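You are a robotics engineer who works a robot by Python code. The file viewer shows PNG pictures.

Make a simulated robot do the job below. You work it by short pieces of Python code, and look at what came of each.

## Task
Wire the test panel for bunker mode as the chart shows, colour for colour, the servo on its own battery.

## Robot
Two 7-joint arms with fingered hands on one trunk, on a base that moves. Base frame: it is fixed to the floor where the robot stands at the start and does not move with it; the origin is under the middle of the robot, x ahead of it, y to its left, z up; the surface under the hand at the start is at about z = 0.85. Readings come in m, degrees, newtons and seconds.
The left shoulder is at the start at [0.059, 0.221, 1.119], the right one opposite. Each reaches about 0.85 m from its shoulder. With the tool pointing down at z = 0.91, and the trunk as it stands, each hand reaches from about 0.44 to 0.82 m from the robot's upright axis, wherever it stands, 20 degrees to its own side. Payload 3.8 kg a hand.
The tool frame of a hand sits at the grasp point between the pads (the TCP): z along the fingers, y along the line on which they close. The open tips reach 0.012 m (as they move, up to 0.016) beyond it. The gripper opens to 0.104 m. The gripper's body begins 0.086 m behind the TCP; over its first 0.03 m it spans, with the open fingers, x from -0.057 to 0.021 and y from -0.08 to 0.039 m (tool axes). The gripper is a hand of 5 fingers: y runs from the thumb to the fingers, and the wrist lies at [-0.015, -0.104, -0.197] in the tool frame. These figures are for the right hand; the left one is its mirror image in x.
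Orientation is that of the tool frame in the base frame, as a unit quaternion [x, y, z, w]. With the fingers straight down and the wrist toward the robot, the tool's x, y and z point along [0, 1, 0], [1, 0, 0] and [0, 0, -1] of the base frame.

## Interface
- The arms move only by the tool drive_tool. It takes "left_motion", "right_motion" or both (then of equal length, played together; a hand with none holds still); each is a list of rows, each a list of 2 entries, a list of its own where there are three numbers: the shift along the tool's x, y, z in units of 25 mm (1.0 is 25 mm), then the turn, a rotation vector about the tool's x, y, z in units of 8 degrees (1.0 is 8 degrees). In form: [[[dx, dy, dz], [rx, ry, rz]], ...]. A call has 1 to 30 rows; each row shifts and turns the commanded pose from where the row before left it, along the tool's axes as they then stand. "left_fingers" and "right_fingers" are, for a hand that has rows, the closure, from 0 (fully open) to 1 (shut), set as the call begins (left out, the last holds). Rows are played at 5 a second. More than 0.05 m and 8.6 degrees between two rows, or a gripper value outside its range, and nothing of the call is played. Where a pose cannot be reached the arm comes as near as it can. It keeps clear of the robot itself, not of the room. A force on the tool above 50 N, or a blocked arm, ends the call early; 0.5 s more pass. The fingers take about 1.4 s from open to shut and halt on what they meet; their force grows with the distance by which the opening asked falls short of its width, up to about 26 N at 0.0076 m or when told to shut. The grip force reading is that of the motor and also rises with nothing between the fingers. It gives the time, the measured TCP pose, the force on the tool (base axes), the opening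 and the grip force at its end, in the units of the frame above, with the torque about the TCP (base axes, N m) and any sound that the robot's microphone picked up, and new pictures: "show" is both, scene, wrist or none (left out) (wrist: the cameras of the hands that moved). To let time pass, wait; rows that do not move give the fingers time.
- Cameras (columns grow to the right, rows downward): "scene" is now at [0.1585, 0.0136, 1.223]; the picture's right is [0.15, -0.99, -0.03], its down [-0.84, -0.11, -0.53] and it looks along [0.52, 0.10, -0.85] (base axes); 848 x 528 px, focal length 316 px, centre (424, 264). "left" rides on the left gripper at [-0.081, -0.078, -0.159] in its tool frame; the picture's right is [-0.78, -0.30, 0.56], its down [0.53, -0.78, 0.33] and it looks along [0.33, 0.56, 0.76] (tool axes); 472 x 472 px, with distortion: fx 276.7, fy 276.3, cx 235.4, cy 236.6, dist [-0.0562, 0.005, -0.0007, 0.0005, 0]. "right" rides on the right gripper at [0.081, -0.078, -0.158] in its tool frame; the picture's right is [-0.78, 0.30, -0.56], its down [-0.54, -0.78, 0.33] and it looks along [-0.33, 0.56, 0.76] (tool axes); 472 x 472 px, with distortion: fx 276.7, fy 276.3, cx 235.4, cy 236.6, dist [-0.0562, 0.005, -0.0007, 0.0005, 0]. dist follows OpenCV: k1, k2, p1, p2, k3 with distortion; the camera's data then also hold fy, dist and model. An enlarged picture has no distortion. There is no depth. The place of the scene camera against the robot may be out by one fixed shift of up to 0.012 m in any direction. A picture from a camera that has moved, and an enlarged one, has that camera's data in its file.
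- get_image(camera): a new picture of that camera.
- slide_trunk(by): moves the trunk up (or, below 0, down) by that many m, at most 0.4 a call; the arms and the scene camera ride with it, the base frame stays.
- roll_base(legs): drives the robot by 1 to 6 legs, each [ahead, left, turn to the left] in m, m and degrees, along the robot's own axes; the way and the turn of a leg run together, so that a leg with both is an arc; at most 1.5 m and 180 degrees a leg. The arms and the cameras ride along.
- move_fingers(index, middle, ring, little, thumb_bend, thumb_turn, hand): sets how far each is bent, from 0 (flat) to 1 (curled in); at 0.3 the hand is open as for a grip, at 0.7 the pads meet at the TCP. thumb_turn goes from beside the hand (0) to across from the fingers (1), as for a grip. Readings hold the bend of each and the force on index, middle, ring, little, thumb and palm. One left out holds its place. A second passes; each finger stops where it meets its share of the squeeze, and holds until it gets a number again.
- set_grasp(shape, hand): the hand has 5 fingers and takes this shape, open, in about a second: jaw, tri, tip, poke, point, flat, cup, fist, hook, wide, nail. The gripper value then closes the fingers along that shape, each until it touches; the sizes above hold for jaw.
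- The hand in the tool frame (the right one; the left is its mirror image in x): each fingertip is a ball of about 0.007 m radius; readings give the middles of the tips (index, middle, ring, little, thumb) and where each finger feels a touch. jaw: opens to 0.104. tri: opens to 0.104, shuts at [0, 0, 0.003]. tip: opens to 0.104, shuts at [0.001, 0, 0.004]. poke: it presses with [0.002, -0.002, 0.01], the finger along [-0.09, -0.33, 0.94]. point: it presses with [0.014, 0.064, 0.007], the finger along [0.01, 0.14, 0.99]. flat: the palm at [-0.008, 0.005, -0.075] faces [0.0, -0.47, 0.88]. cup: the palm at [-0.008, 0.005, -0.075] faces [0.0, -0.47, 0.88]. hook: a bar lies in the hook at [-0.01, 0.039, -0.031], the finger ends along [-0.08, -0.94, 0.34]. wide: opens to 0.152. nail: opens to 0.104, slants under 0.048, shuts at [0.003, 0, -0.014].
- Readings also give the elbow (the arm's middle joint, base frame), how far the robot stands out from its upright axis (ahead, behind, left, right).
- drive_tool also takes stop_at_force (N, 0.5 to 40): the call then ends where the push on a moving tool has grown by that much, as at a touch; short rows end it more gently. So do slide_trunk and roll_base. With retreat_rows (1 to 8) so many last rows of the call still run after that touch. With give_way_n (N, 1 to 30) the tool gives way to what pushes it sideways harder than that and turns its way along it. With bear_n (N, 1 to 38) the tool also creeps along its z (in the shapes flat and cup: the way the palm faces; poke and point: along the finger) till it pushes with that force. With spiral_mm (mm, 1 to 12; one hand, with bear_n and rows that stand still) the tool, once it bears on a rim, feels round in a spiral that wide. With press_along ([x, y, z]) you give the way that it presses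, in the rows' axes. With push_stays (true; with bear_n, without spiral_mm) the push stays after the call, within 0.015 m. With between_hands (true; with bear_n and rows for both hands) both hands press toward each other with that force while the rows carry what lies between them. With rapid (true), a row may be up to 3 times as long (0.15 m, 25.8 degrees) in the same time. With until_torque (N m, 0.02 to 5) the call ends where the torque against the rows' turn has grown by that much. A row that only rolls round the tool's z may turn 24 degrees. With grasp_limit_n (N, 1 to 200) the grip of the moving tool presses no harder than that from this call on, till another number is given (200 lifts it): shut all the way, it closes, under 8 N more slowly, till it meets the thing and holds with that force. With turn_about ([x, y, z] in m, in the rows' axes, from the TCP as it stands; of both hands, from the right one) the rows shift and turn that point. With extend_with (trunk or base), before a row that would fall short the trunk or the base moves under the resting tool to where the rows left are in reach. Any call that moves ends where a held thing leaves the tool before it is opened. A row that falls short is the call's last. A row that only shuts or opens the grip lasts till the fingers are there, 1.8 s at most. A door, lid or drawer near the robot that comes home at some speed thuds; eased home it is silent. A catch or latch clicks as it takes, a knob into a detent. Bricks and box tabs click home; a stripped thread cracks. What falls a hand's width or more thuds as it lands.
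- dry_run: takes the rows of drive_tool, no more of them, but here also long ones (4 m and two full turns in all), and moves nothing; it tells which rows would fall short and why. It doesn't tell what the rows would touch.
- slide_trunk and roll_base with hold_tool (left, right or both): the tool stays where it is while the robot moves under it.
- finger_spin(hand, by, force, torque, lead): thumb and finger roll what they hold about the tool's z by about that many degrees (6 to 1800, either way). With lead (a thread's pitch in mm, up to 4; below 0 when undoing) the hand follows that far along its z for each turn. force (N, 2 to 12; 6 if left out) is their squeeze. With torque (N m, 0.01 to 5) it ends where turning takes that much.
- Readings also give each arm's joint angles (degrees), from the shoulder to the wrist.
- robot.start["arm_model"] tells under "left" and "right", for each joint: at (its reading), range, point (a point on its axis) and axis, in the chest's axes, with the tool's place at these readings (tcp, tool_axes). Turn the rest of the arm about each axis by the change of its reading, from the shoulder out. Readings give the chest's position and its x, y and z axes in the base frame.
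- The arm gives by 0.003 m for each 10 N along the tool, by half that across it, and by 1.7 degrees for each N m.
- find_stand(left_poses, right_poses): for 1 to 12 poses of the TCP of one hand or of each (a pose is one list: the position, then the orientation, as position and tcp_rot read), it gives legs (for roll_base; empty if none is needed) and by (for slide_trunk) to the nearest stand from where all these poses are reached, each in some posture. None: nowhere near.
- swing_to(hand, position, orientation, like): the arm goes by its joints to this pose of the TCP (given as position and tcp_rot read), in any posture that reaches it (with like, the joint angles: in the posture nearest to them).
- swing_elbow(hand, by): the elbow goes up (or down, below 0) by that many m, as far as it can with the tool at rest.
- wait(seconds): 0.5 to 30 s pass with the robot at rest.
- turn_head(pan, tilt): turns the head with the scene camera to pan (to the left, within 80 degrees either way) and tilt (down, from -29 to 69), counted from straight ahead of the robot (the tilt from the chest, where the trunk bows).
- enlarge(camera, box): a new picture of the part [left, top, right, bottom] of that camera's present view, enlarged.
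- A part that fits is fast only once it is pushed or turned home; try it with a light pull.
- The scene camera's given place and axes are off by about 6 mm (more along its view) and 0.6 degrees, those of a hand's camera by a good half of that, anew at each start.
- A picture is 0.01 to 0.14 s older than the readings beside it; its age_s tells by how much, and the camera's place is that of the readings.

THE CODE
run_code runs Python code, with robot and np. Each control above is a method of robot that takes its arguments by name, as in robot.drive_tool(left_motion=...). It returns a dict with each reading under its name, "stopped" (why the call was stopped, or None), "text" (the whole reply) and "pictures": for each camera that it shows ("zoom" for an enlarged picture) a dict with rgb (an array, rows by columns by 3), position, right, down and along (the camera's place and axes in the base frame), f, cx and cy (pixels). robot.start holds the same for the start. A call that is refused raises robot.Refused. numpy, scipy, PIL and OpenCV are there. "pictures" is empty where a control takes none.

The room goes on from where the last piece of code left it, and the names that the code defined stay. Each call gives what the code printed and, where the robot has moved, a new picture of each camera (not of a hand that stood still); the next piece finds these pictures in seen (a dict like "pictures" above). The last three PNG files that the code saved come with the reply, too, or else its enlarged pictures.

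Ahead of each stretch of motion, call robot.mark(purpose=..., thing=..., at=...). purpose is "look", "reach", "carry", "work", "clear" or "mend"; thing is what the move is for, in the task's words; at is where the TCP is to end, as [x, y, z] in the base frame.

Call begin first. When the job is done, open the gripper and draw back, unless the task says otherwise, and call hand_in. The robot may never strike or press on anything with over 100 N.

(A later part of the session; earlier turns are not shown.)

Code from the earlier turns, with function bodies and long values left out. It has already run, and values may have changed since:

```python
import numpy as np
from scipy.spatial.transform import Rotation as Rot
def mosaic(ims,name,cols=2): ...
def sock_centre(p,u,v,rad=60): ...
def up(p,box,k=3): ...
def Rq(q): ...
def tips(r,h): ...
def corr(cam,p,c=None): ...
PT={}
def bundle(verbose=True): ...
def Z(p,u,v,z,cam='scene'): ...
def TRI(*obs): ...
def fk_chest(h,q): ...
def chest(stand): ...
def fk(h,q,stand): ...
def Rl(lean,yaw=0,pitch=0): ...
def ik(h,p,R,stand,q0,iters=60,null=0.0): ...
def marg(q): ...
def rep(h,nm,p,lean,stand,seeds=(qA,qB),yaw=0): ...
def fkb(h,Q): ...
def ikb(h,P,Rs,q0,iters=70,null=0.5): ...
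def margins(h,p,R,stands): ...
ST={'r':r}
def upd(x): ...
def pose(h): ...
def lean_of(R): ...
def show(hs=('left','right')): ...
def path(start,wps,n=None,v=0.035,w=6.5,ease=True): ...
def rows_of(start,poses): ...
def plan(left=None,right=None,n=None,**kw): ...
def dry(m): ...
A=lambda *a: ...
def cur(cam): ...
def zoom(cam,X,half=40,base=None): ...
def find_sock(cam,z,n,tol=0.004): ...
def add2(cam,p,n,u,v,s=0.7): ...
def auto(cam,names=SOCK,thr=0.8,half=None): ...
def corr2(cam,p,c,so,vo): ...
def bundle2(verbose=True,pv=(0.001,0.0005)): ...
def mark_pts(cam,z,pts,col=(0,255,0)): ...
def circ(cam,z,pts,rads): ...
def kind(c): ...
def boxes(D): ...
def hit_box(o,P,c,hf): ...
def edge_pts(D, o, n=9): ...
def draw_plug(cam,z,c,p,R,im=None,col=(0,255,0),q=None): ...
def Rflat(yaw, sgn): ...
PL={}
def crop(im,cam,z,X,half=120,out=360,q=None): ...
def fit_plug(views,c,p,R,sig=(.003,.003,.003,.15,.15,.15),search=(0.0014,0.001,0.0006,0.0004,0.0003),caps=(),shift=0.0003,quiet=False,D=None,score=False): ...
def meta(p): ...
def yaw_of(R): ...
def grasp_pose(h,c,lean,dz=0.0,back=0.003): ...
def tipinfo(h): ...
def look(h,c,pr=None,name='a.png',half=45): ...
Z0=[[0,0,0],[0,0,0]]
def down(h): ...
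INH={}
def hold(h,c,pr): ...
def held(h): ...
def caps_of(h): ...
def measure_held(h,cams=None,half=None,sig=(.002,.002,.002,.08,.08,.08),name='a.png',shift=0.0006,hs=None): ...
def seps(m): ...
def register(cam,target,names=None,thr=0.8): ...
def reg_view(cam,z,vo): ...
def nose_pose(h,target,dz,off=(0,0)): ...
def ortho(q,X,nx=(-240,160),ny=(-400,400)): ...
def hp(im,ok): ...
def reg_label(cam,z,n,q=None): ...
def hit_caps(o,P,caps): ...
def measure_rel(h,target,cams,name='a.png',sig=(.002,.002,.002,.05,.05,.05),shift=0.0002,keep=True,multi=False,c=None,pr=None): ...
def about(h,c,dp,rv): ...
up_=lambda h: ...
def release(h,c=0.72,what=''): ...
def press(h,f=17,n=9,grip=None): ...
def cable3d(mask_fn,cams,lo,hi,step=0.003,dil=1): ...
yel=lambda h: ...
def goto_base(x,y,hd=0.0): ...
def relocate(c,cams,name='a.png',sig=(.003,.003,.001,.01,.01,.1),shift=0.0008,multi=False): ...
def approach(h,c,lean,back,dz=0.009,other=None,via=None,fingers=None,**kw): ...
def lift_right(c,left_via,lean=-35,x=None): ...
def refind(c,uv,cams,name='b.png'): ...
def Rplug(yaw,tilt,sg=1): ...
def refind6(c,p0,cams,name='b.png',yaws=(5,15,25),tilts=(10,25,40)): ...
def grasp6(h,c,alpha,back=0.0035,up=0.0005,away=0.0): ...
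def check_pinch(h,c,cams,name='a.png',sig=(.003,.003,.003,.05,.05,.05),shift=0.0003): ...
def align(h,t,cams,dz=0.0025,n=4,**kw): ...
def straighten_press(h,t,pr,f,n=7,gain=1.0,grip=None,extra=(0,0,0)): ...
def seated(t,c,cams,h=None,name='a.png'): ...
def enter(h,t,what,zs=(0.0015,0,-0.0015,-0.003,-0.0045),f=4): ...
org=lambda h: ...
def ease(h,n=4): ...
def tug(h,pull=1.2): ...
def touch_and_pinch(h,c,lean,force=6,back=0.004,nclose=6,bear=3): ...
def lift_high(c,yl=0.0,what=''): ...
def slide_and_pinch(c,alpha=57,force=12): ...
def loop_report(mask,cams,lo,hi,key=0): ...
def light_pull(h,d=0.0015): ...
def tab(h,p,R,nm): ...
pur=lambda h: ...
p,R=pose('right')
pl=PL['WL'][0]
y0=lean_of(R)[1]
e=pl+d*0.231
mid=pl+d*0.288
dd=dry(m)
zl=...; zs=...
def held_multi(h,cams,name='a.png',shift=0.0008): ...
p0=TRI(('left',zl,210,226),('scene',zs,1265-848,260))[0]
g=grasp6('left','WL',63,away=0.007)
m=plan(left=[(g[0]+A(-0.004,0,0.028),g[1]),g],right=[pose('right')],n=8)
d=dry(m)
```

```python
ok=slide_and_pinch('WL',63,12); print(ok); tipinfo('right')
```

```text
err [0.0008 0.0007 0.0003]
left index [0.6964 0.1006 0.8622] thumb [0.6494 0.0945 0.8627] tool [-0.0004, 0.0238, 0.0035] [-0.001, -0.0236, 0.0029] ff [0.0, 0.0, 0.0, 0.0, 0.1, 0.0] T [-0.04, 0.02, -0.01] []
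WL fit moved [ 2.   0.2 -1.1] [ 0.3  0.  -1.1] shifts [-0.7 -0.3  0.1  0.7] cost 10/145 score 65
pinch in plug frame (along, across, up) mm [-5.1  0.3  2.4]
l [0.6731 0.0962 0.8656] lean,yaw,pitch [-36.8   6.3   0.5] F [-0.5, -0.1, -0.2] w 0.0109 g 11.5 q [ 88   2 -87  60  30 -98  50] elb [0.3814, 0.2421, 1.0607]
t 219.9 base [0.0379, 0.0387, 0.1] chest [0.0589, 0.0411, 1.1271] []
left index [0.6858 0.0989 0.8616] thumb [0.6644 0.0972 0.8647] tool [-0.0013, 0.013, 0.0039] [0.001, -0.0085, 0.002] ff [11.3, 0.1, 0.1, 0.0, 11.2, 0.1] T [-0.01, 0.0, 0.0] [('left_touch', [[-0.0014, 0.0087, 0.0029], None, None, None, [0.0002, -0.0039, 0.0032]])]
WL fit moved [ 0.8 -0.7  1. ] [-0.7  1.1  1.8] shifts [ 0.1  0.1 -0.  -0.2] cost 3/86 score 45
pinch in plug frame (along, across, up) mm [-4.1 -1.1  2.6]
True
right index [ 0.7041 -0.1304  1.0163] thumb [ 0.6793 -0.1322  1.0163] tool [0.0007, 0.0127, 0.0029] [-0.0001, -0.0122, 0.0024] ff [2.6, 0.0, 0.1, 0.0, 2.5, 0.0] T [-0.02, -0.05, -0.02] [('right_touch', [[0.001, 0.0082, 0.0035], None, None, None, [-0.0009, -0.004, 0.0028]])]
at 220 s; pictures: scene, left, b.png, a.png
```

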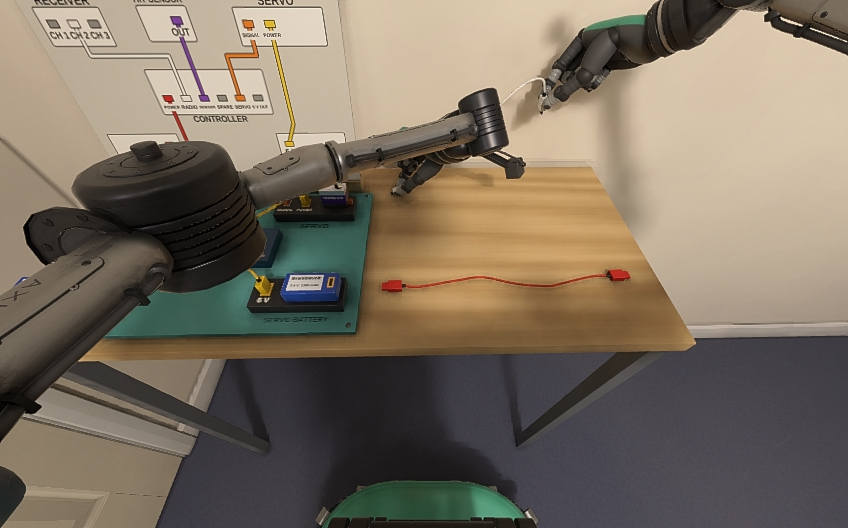

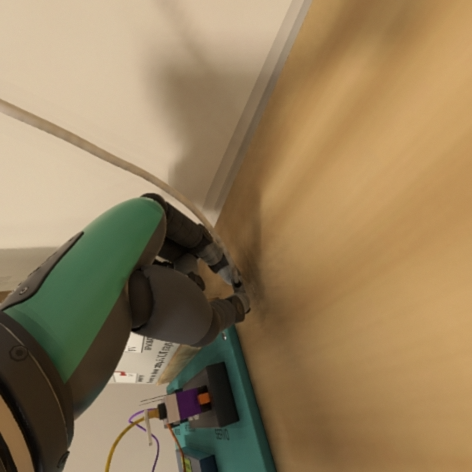

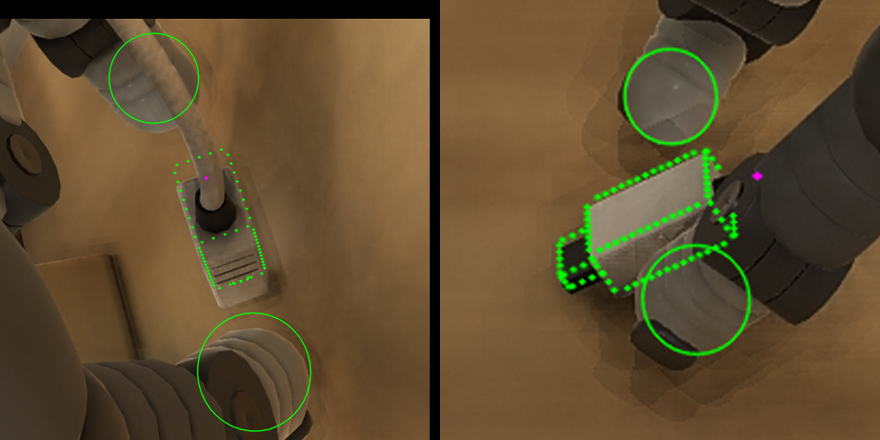

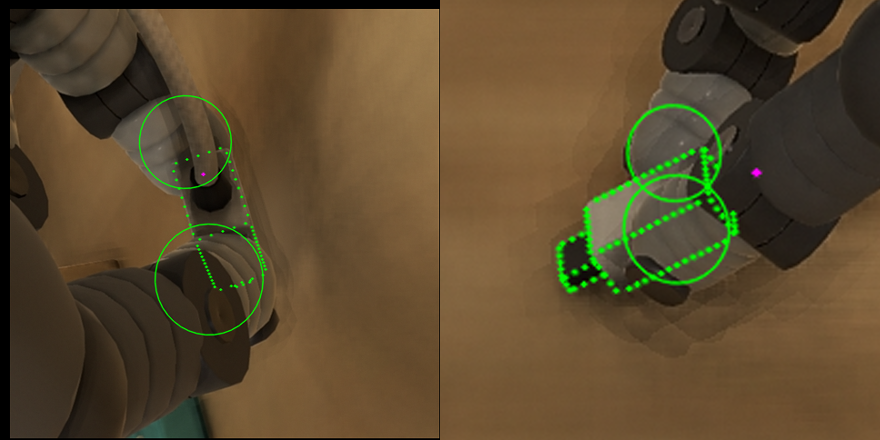

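```python
m=plan(left=[(A(0.665,0.086,0.91),Rl(-28,6)),(A(0.60,0.095,1.02),Rl(0,4)),(A(0.56,0.215,1.05),Rl(20,2)),(A(0.54,0.39,1.04),Rl(26,1))],
       right=[(A(0.68,-0.118,1.02),Rl(-36,2)),(A(0.61,-0.095,1.04),Rl(-38,2)),(A(0.56,0.03,1.055),Rl(-40,2)),(A(0.535,0.215,1.05),Rl(-42,1.4))]); d=dry(m); sp=seps(m); print(sp)
if 'every row' in d['text']:
    robot.mark(purpose='carry',thing='white lead to RADIO and CH 2',at=[0.51,0.413,0.91])
    upd(robot.drive_tool(**m)); show(); tipinfo('right'); print(ST['r']['stands out'])
```

```text
17 rows: every row is in reach
left fingertips at the last pose, as now bent (base frame): [[0.551, 0.387, 1.036], [0.534, 0.421, 1.084], [0.53, 0.438, 1.084], [0.528, 0.451, 1.085], [0.529, 0.388, 1.037]]
right fingertips at the last pose, as now bent (base frame): [[0.548, 0.218, 1.049], [0.533, 0.172, 1.086], [0.532, 0.154, 1.079], [0.531, 0.142, 1.076], [0.523, 0.216, 1.049]]
[0.249 0.223 0.205 0.192 0.173 0.149 0.124 0.111 0.115 0.127 0.136 0.141 0.147 0.152 0.158 0.163 0.165]
l [0.5378 0.3885 1.0412] lean,yaw,pitch [25.7  1.1 -0.1] F [0.5, 0.2, -0.2] w 0.0092 g 11.4 q [ 50  92 -26 108 105 -59  26] elb [0.1182, 0.5511, 1.1388]
r [0.5362 0.2144 1.0499] lean,yaw,pitch [-42.1   1.7   0.1] F [-0.3, 0.2, -0.4] w 0.0121 g 3.9 q [ 108   20  -87  105 -122   56  -70] elb [0.3776, -0.2562, 1.1611]
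t 224.5 base [0.0379, 0.0387, 0.1] chest [0.0574, 0.0402, 1.126] []
right index [0.5483 0.2188 1.0477] thumb [0.524  0.2156 1.0481] tool [0.0015, 0.0122, 0.0043] [-0.0001, -0.0122, 0.0024] ff [2.7, 0.0, 0.0, 0.1, 2.8, 0.1] T [-0.01, 0.0, -0.03] [('right_touch', [[0.0011, 0.0071, 0.0042], None, None, None, [-0.0009, -0.0065, 0.003]])]
[0.543, 0.367, 0.574, 0.351]
at 225 s; pictures: scene, right, left
```

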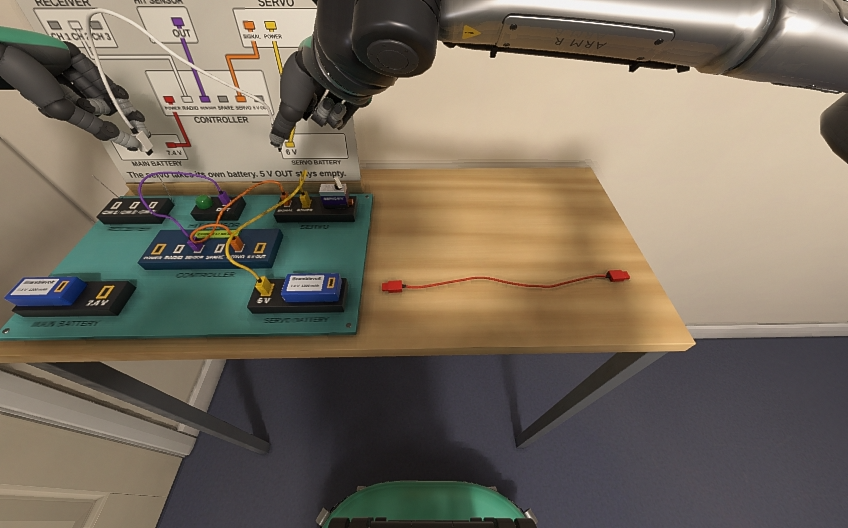

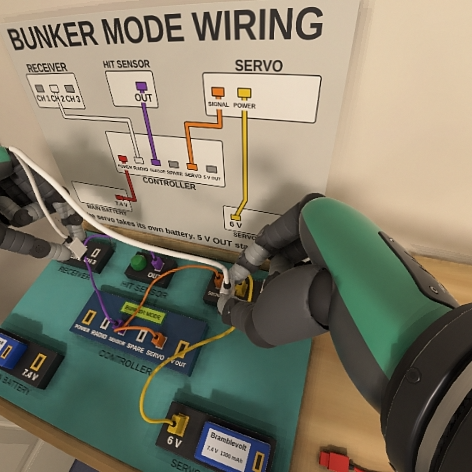

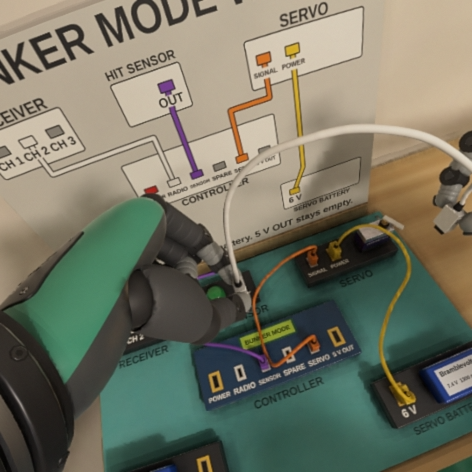

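```python
goto_base(0.015,0.15)
held_multi('right',['right','scene','left'],'a.png'); held_multi('left',['left','scene','right'],'b.png')
print(lean_of(nose_pose('right','RADIO',0)[1]),lean_of(nose_pose('left','CH2',0)[1]))
loop_report(pur,['left','scene','right'],(0.49,0.37,0.875),(0.65,0.53,0.99))
loop_report(org,['left','scene','right'],(0.48,0.30,0.875),(0.58,0.42,0.97))
```

```text
l [0.5161 0.4974 1.0408] lean,yaw,pitch [25.9  1.  -0.2] F [-0.3, -0.3, 0.1] w 0.0092 g 12.1 q [ 50  92 -26 108 105 -59  26] elb [0.0956, 0.6621, 1.1379]
r [0.5139 0.3221 1.0499] lean,yaw,pitch [-42.    1.6   0. ] F [0.3, 0.3, 0.0] w 0.0104 g 3.5 q [ 108   20  -87  105 -122   56  -70] elb [0.3566, -0.1481, 1.161]
t 226.8 base [0.0131, 0.1489, 0.2] chest [0.0362, 0.1501, 1.1281] []
score 80 shifts [-0.8  0.3  1.1 -0.9 -0.6  0.1] plug [0.5142 0.3306 1.0411] axis [-0.015   0.0828 -0.9965] wide [ 0.9964  0.0843 -0.008 ] index [-7.1 11.4  4.6] thumb [ -5.4 -12.8   5.1]
score 110 shifts [-0.8  0.2  1.2 -0.3 -0.4  0.2] plug [0.5179 0.4923 1.0335] axis [-0.0277 -0.0019 -0.9996] wide [-0.9994  0.0229  0.0277] index [ -4.7 -11.1   2.7] thumb [-5.1 11.   2.3]
[-37.2  -1.9  -0.7] [25.8  3.7 -1.8]
[[0.506, 0.392, 0.891], [0.512, 0.39, 0.915], [0.51, 0.392, 0.881], [0.514, 0.394, 0.929], [0.514, 0.394, 0.903], [0.519, 0.399, 0.92], [0.608, 0.442, 0.943], [0.612, 0.388, 0.897], [0.613, 0.417, 0.933], [0.618, 0.39, 0.889], [0.612, 0.445, 0.937], [0.622, 0.392, 0.881], [0.618, 0.418, 0.928]]
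[[0.502, 0.368, 0.919], [0.504, 0.374, 0.907], [0.506, 0.351, 0.929], [0.506, 0.36, 0.923], [0.51, 0.33, 0.895], [0.506, 0.364, 0.909], [0.508, 0.34, 0.931], [0.508, 0.356, 0.921], [0.516, 0.328, 0.887], [0.512, 0.339, 0.925], [0.516, 0.331, 0.908], [0.518, 0.332, 0.891], [0.52, 0.332, 0.881], [0.538, 0.384, 0.879], [0.548, 0.384, 0.879]]
at 227 s; pictures: scene, right, left, a.png, b.png
```

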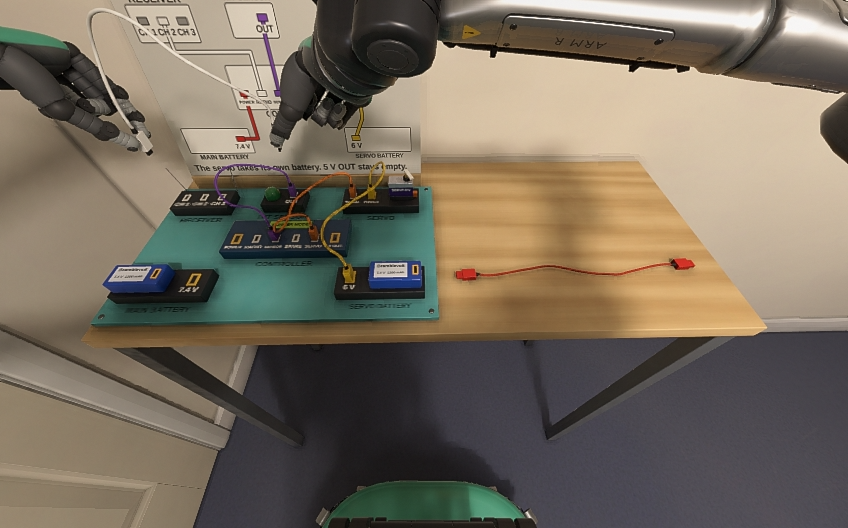

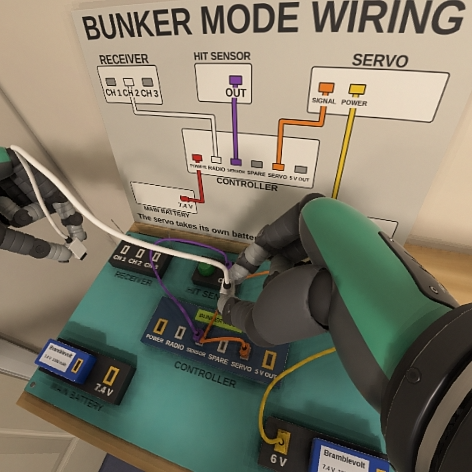

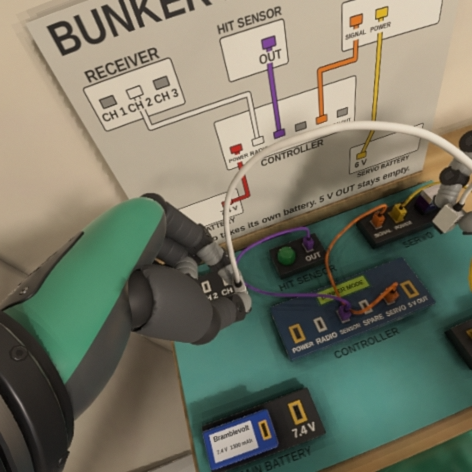

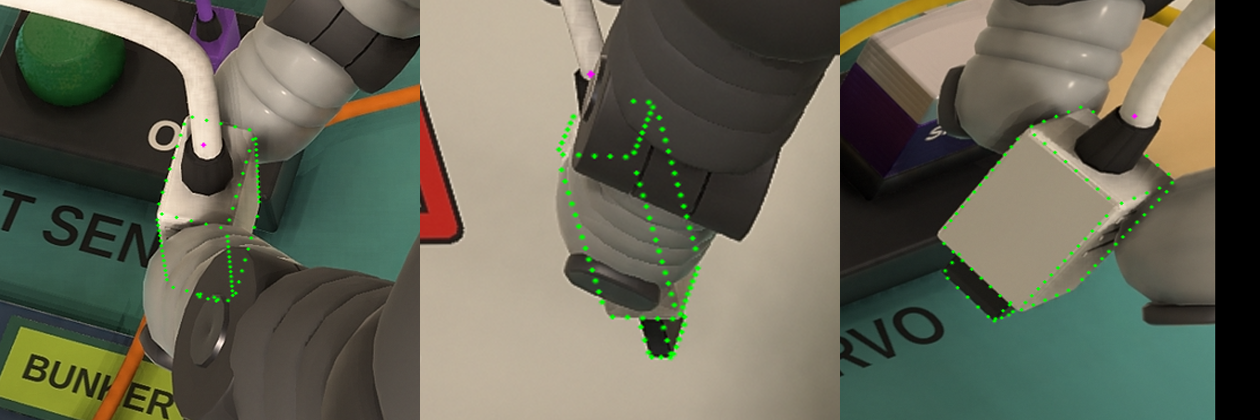

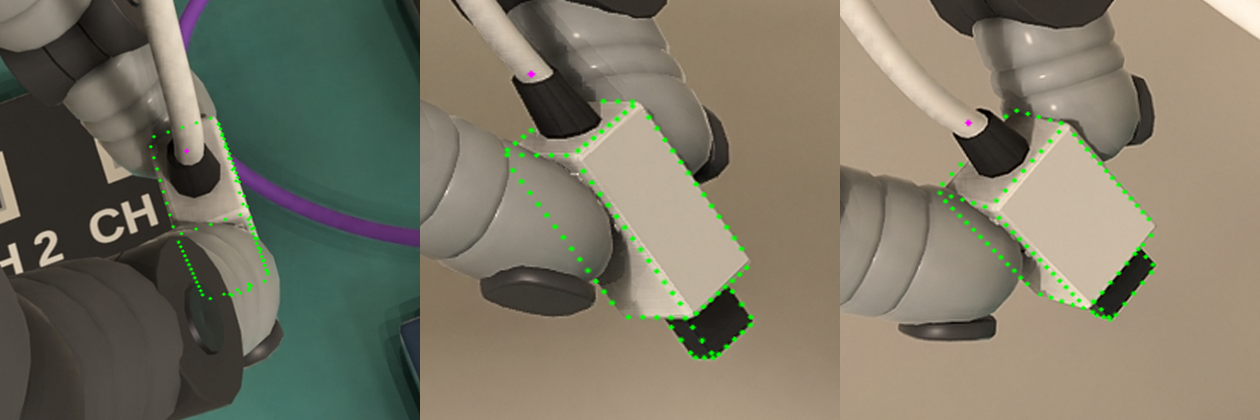

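```python
g=nose_pose('right','RADIO',0.005); print(g[0],lean_of(g[1]))
m=plan(right=[(g[0]+A(-0.008,0.0,0.085),g[1]),(g[0]+A(-0.009,0.007,0.025),g[1]),g],n=10); d=dry(m); print(seps(m))
if 'every row' in d['text']:
    robot.mark(purpose='carry',thing='white lead to RADIO',at=g[0].tolist())
    upd(robot.drive_tool(**m)); show(['right']); tipinfo('right'); print('err',pose('right')[0]-g[0])
    pr=measure_rel('right','RADIO',['right','scene','left'],multi=True)
```

```text
[0.5091 0.4112 0.9078] [-37.2  -1.9  -0.7]
10 rows: every row is in reach
right fingertips at the last pose, as now bent (base frame): [[0.521, 0.415, 0.905], [0.504, 0.373, 0.946], [0.501, 0.355, 0.942], [0.5, 0.342, 0.939], [0.497, 0.415, 0.905]]
[0.153 0.131 0.108 0.093 0.089 0.096 0.112 0.131 0.146 0.154]
r [0.5085 0.4118 0.907 ] lean,yaw,pitch [-37.4  -1.7  -0.9] F [0.1, 0.6, 0.4] w 0.0114 g 4.0 q [  98   -1 -100   89 -140   55  -56] elb [0.3659, -0.0418, 1.1068]
t 229.3 base [0.0131, 0.1487, 0.2] chest [0.0359, 0.1505, 1.1281] []
right index [0.5208 0.4152 0.9047] thumb [0.4967 0.4141 0.9029] tool [0.0015, 0.0122, 0.0043] [-0.0009, -0.0119, 0.0043] ff [3.5, 0.0, 0.0, 0.0, 3.5, 0.0] T [-0.01, 0.01, 0.01] [('right_touch', [[0.0008, 0.0067, 0.0045], None, None, None, [0.0004, -0.0058, 0.0028]])]
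err [-0.0006  0.0006 -0.0008]
 reg right [ 0.13 -0.25] 0.41/0.12 True; reg scene [ 0.01 -0.25] 0.77/0.22 True; reg left [-0.9   1.23] 0.50/0.15 True;
score 56 shifts [ 0.1  0.1  0.  -0.  -0.2 -0. ] top leans to (x,y) deg [ 1.1 -3.2] yaw -2.5 nose-socket mm [-1.4  1.3  6.4] gap 12.6
at 230 s; pictures: scene, right, a.png
```

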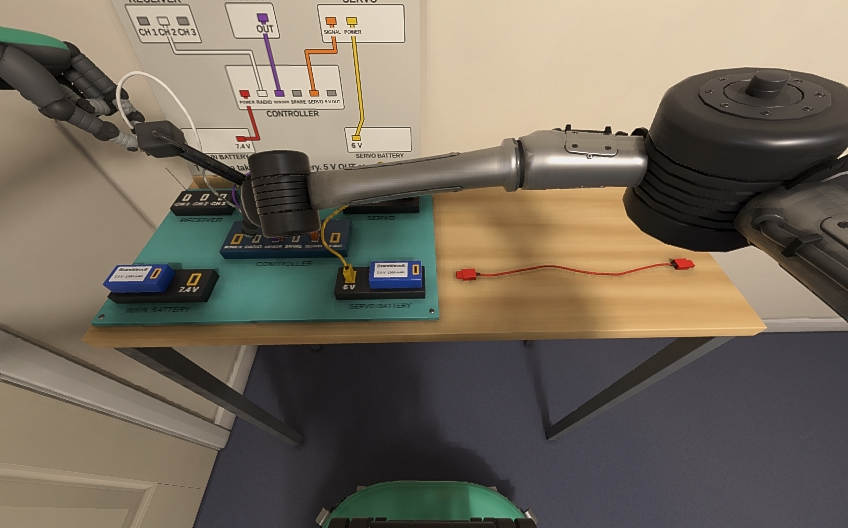

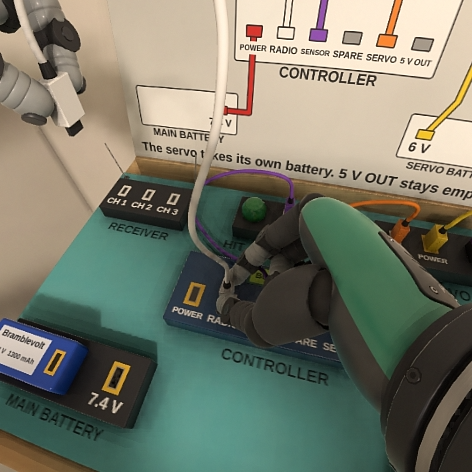

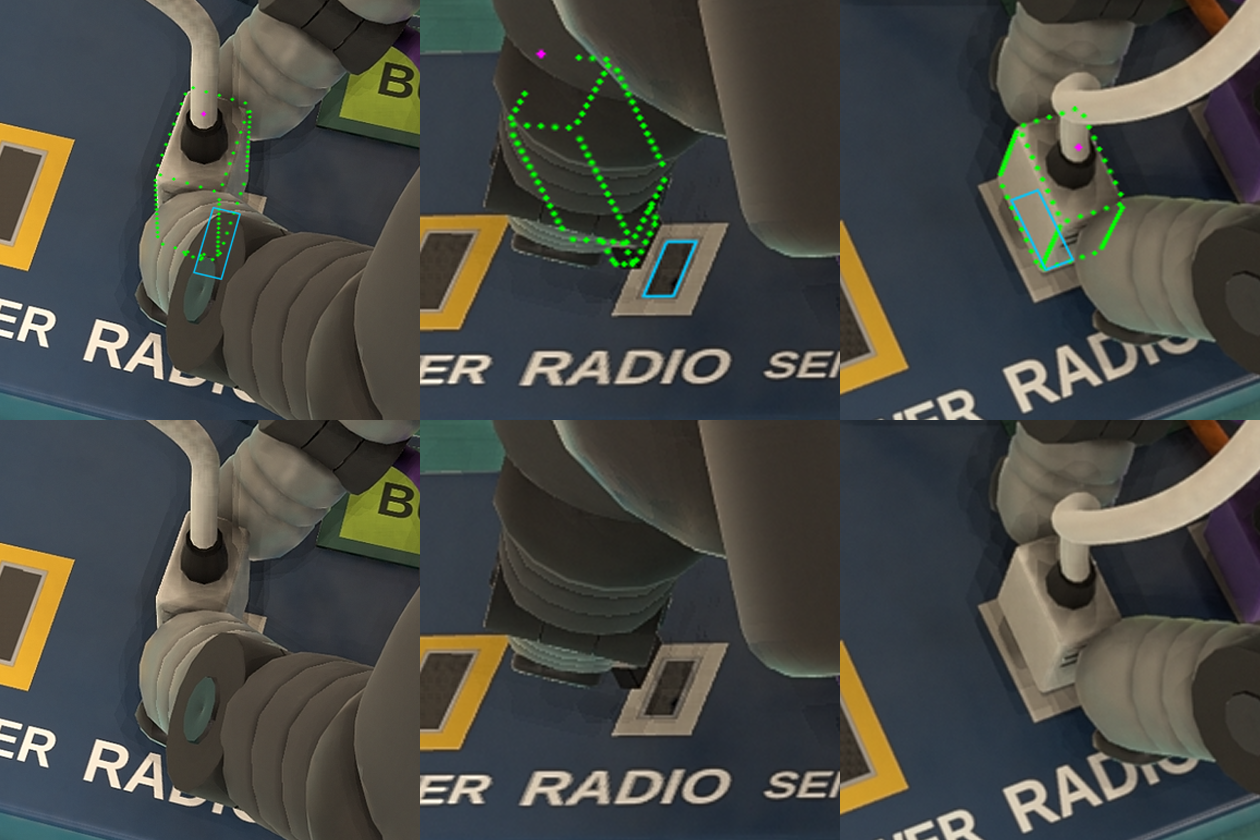

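```python
pr=align('right','RADIO',['right','scene','left'],dz=0.0024,n=3); tipinfo('right')
t=tips(ST['r'],'right'); print(np.round(pr[1].T@(t[0]-pr[0])*1000,1),np.round(pr[1].T@(t[4]-pr[0])*1000,1))
```

```text
[-34.3   0.8  -2. ]
r [0.5099 0.4129 0.9041] lean,yaw,pitch [-34.2   0.7  -1.9] F [0.3, 0.8, 0.6] w 0.0114 g 3.7 q [ 100   -2 -100   87 -138   55  -60] elb [0.3672, -0.0336, 1.118]
t 230.4 base [0.0131, 0.1487, 0.2] chest [0.036, 0.1505, 1.1281] []
err [0.0001 0.0011 0.0007]
 reg right [0.23 0.76] 0.42/0.14 True; reg scene [ 0.01 -0.25] 0.76/0.21 True; reg left [-0.91  1.35] 0.50/0.15 True;
score 55 shifts [ 0.1  0.1  0.   0.  -0.1 -0. ] top leans to (x,y) deg [-0.  -0.4] yaw -0.7 nose-socket mm [0.3 0.2 3.6] gap 9.8
right index [0.5221 0.4167 0.9018] thumb [0.4981 0.4144 0.8996] tool [0.0015, 0.0122, 0.0043] [-0.0009, -0.0119, 0.0043] ff [3.5, 0.1, 0.0, 0.0, 3.5, 0.0] T [0.03, -0.01, 0.01] [('right_touch', [[0.001, 0.0068, 0.0045], None, None, None, [0.0, -0.0059, 0.0032]])]
[-4.9 11.8  2.4] [ -2.8 -12.2   4.4]
at 230 s; pictures: scene, right, a.png
```

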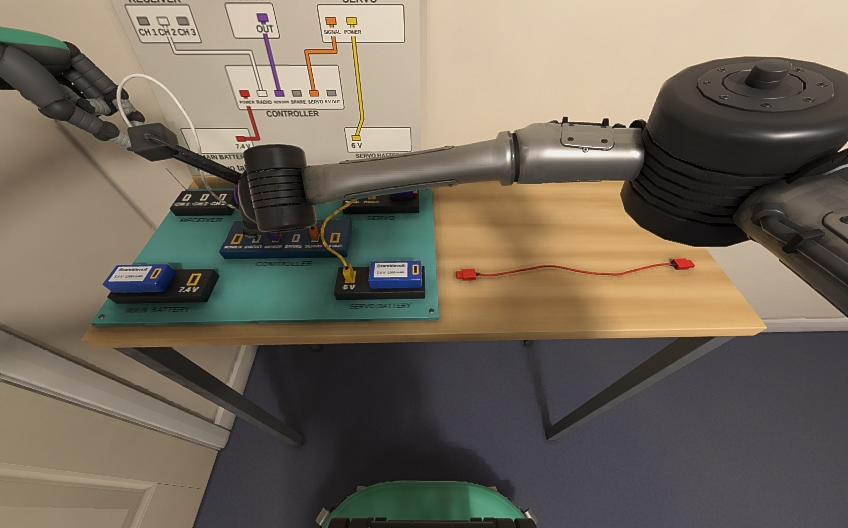

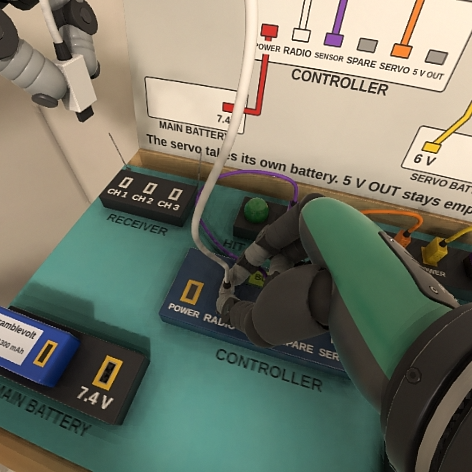

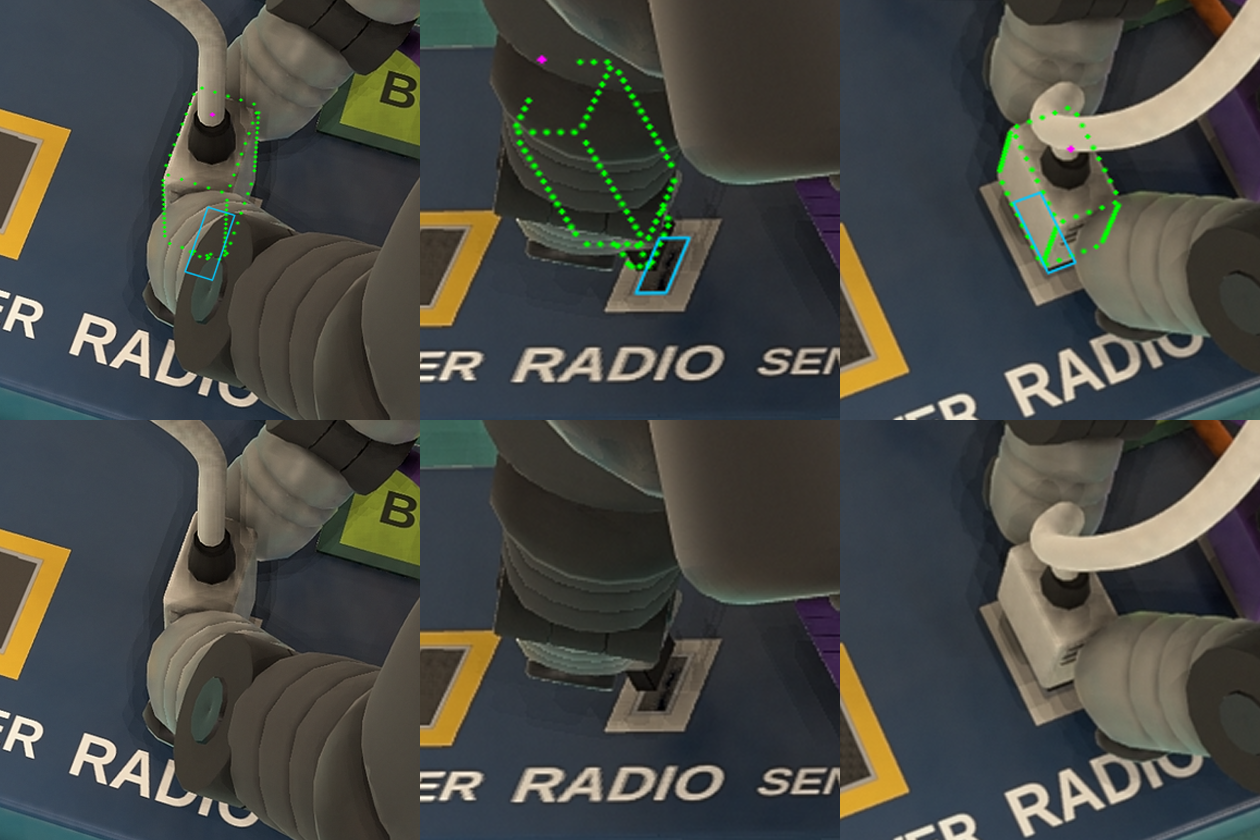

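```python
enter('right','RADIO','white plug into RADIO',zs=(0.0018,0,-0.0015,-0.003,-0.0045))
pr=measure_rel('right','RADIO',['right','scene','left'],multi=True)
t=tips(ST['r'],'right'); print(np.round(pr[1].T@(t[0]-pr[0])*1000,1),np.round(pr[1].T@(t[4]-pr[0])*1000,1))
```

```text
STOPPED: stopped in row 5 (right hand): the force on the tool changed by as much as was asked; the commanded pose now lies on the row's line, as far along as the tool got
r [0.5099 0.4114 0.8999] lean,yaw,pitch [-33.7   1.2  -1.9] F [-0.5, -0.6, 1.5] w 0.0113 g 7.3 q [  98   -2 -100   87 -138   55  -62] elb [0.3642, -0.0328, 1.1052]
t 232.0 base [0.0131, 0.1487, 0.2] chest [0.036, 0.1503, 1.1277] []
right index [0.5209 0.415  0.897 ] thumb [0.4983 0.4125 0.8985] tool [0.001, 0.011, 0.0046] [0.0005, -0.0116, 0.0016] ff [6.3, 0.0, 0.0, 0.0, 6.5, 0.1] T [-0.01, 0.01, 0.02] [('right_touch', [[0.001, 0.007, 0.0026], None, None, None, [-0.0004, -0.0059, 0.0028]])]
moved [ 0.     -0.0015 -0.0042]
 reg right [0.36 0.63] 0.42/0.13 True; reg scene [ 0.13 -0.12] 0.74/0.20 True; reg left [-1.03  1.23] 0.51/0.15 True;
score 50 shifts [ 0.1  0.1  0.   0.  -0.1 -0. ] top leans to (x,y) deg [ 0.2 -2.7] yaw 1.1 nose-socket mm [ 0.4  0.  -0.1] gap 6.1
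[-4.1 10.3  3.4] [ -5.6 -12.4   4.9]
at 232 s; pictures: scene, right, a.png
```

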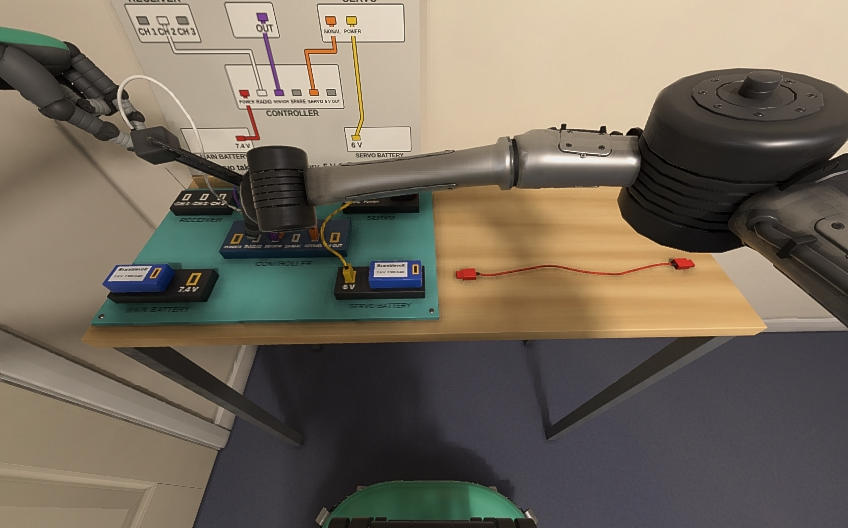

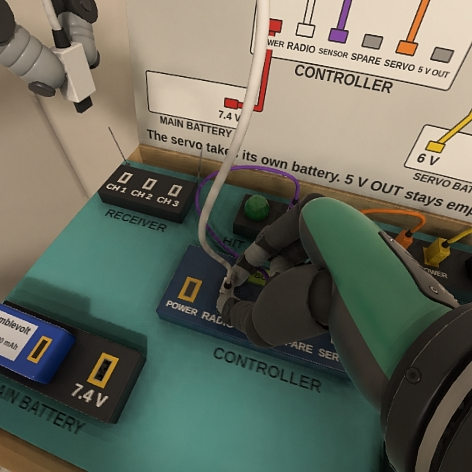

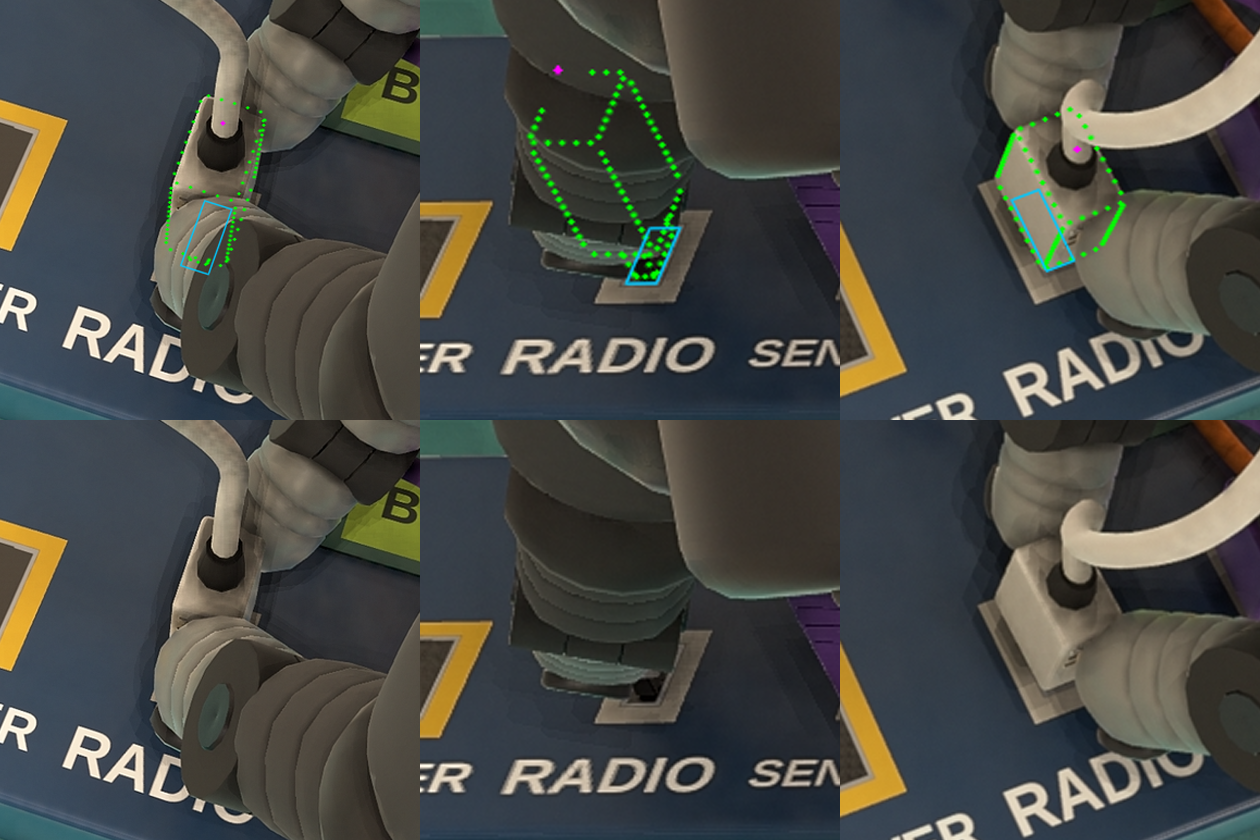

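```python
straighten_press('right','RADIO',pr,11,n=9,grip=13,extra=(0,0.0003,0))
pr=measure_rel('right','RADIO',['right','scene','left'],multi=True)
t=tips(ST['r'],'right'); print(np.round(pr[1].T@(t[0]-pr[0])*1000,1),np.round(pr[1].T@(t[4]-pr[0])*1000,1))
```

```text
r [0.5098 0.414  0.8977] lean,yaw,pitch [-34.    0.1  -2.3] F [-1.0, -3.1, 9.8] w 0.0103 g 12.9 q [  98   -2 -100   87 -140   56  -61] elb [0.3641, -0.0304, 1.1039]
t 233.9 base [0.0131, 0.1487, 0.2] chest [0.0331, 0.1487, 1.1262] []
right index [0.5194 0.4167 0.8966] thumb [0.498  0.4176 0.8957] tool [0.0014, 0.0096, 0.0027] [0.0022, -0.0119, 0.0033] ff [13.4, 0.0, 0.0, 0.1, 14.2, 0.0] T [-0.01, -0.02, 0.0] [('right_touch', [[0.0005, 0.0062, 0.0027], None, None, None, [0.0009, -0.0067, 0.0036]])]
moved [-0.0001  0.0026 -0.0022] heard None
 reg right [-0.92  1.85] 0.41/0.12 True; reg scene [ 0.   -0.12] 0.73/0.19 True; reg left [0.84 1.52] 0.46/0.14 True;
score 49 shifts [ 0.2  0.1 -0.  -0.  -0.1  0. ] top leans to (x,y) deg [-2.7  0.2] yaw -0.4 nose-socket mm [ 0.3  0.1 -0.4] gap 5.8
[-3.3 10.   2.5] [ -3.4 -11.5   1.2]
at 234 s; pictures: scene, a.png
```

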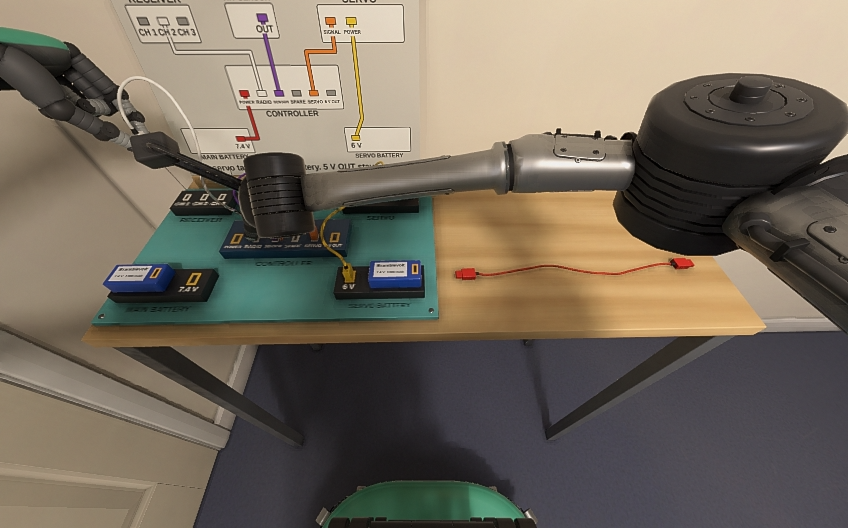

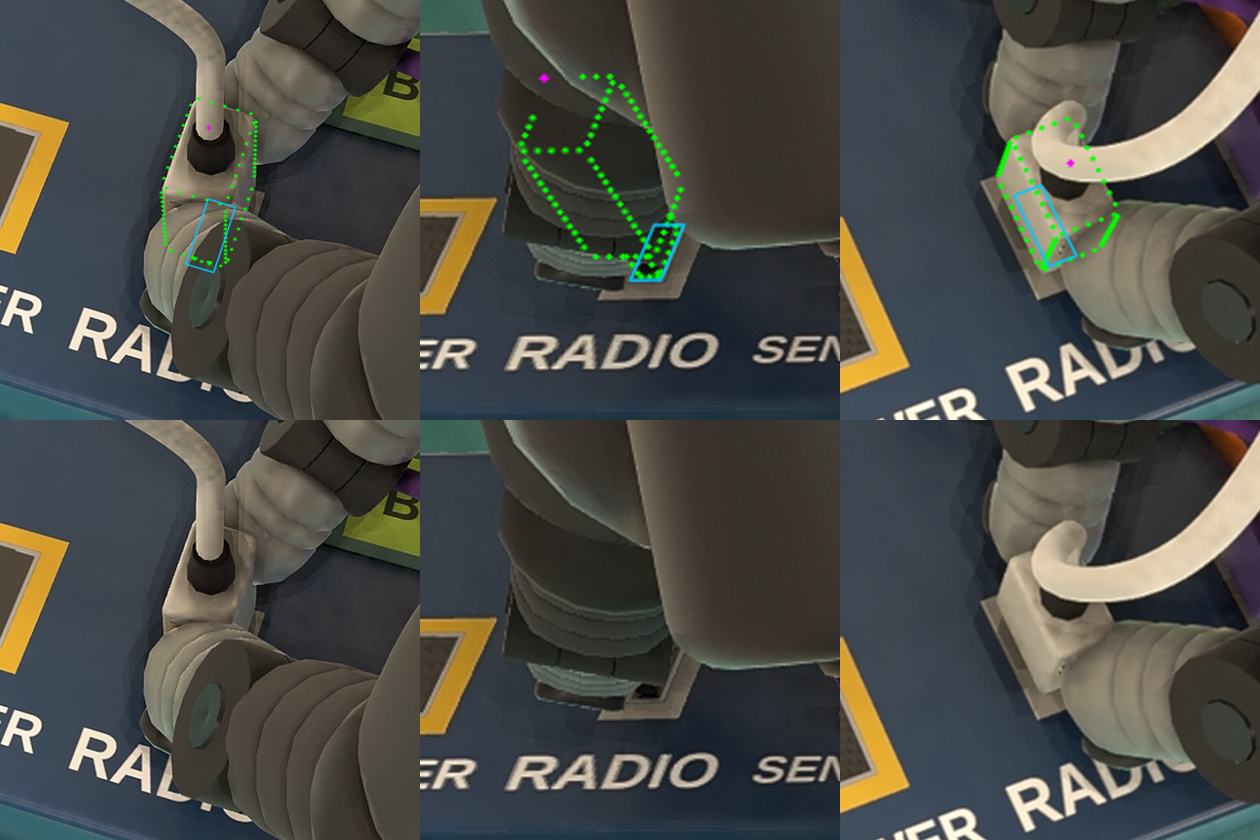

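```python
X=PT['RADIO']; ims=[]
for cam in ('scene','left','right'):
    z=zoom(cam,X,44 if cam=='scene' else 39); q=corr(cam,z); sc=q['f']/((X-q['position'])@q['along'])
    im=crop(z['rgb'],cam,z,X+A(0,0,0.002),sc*0.013,520); ims.append((255*(im/255.)**0.55).astype(np.uint8))
mosaic(ims,'a.png',3); print(ST['r']['right_mean force'],ST['r']['text'][-900:])
```

```text
[-0.68, -1.91, 9.59] right_ft_torque: [-0.01, -0.02, 0.0]
right_gripper_width: 0.0103
right_finger_force: 12.9
right_shape: tip
right_bend: [0.68, 1.0, 1.0, 1.0, 0.66, 1.0]
right_finger forces: [13.4, 0.0, 0.0, 0.1, 14.2, 0.0]
right_fingertips: [[0.0014, 0.0096, 0.0027], [-0.0089, -0.0019, -0.0587], [-0.0249, -0.0046, -0.0654], [-0.0371, -0.0059, -0.0704], [0.0022, -0.0119, 0.0033]]
right_touch: [[0.0005, 0.0062, 0.0027], -, -, -, [0.0009, -0.0067, 0.0036]]
right_joint angles: [97.8, -2.1, -99.8, 86.7, -139.7, 55.8, -60.6]
right_elbow: [0.3641, -0.0304, 1.1039]
right joints allow a turn about the tool's z of: [60.0, -130.0]
trunk travel left (down, up): [-0.201, 0.255]
robot x, y, heading: [0.0131, 0.1487, 0.2]
stands out: [0.542, 0.345, 0.574, 0.301]
chest position: [0.0331, 0.1487, 1.1262]
chest axes: [[0.9855, -0.0002, -0.1696], [0.0003, 1.0, 0.0006], [0.1696, -0.0006, 0.9855]]
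head pan, tilt: [0.0, 42.0]
at 234 s; pictures: a.png
```

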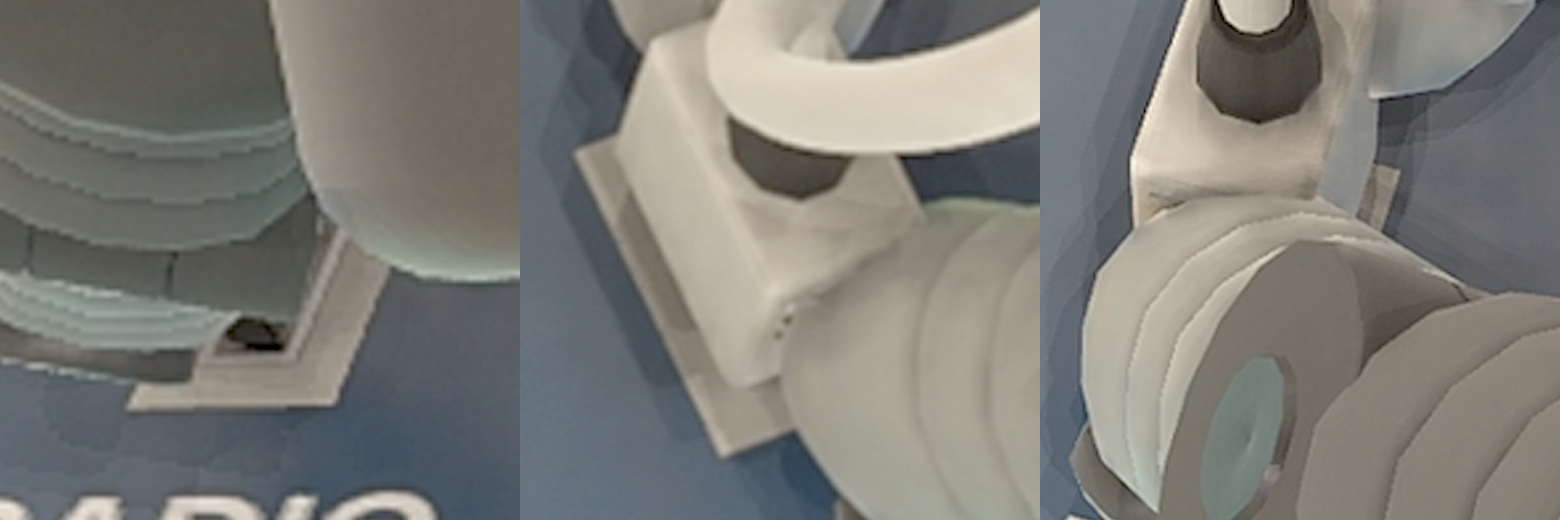

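```python
h='right'; p,R=pose(h); tp=tips(ST['r'],h); c0=(tp[0]+tp[4])/2
rows=rows_of((p,R),[about(h,c0,A(0,-0.0011,0)*k,A(0,2.2,0)*k) for k in (0.5,1)])+[Z0]*6
upd(robot.drive_tool(right_motion=rows,bear_n=12,press_along=down(h))); show([h]); tipinfo(h); print('moved',pose(h)[0]-p,'heard',ST['r'].get('heard'))
pr=measure_rel('right','RADIO',['right','scene','left'],multi=True)
t=tips(ST['r'],'right'); print(np.round(pr[1].T@(t[0]-pr[0])*1000,1),np.round(pr[1].T@(t[4]-pr[0])*1000,1))
```

```text
r [0.5094 0.4111 0.8923] lean,yaw,pitch [-33.9   0.2  -0.1] F [-0.1, -1.4, 11.2] w 0.01 g 13.2 q [  97   -2 -100   86 -137   55  -62] elb [0.3645, -0.0322, 1.1045]
t 235.7 base [0.0131, 0.1487, 0.2] chest [0.0331, 0.1487, 1.1263] ['heard: snap']
right index [0.519  0.4138 0.8909] thumb [0.4975 0.4147 0.8908] tool [0.0014, 0.0096, 0.0027] [0.0022, -0.0119, 0.0033] ff [13.7, 0.1, 0.0, 0.0, 13.9, 0.0] T [0.04, 0.0, -0.01] [('right_touch', [[0.0006, 0.0068, 0.0027], None, None, None, [0.0006, -0.007, 0.0031]])]
moved [-0.0004 -0.0029 -0.0054] heard snap
 reg right [-0.26  0.24] 0.37/0.12 True; reg scene [ 0.01 -0.25] 0.69/0.18 True; reg left [0.72 1.39] 0.46/0.15 True;
score 52 shifts [ 0.   0.1 -0.  -0.  -0.1 -0.1] top leans to (x,y) deg [ 1.  -3.2] yaw 0.0 nose-socket mm [-0.3  0.3 -5.2] gap 1.0
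[-3.2  8.8  4.5] [ -2.7 -12.6   3.1]
at 236 s; pictures: scene, right, a.png
```

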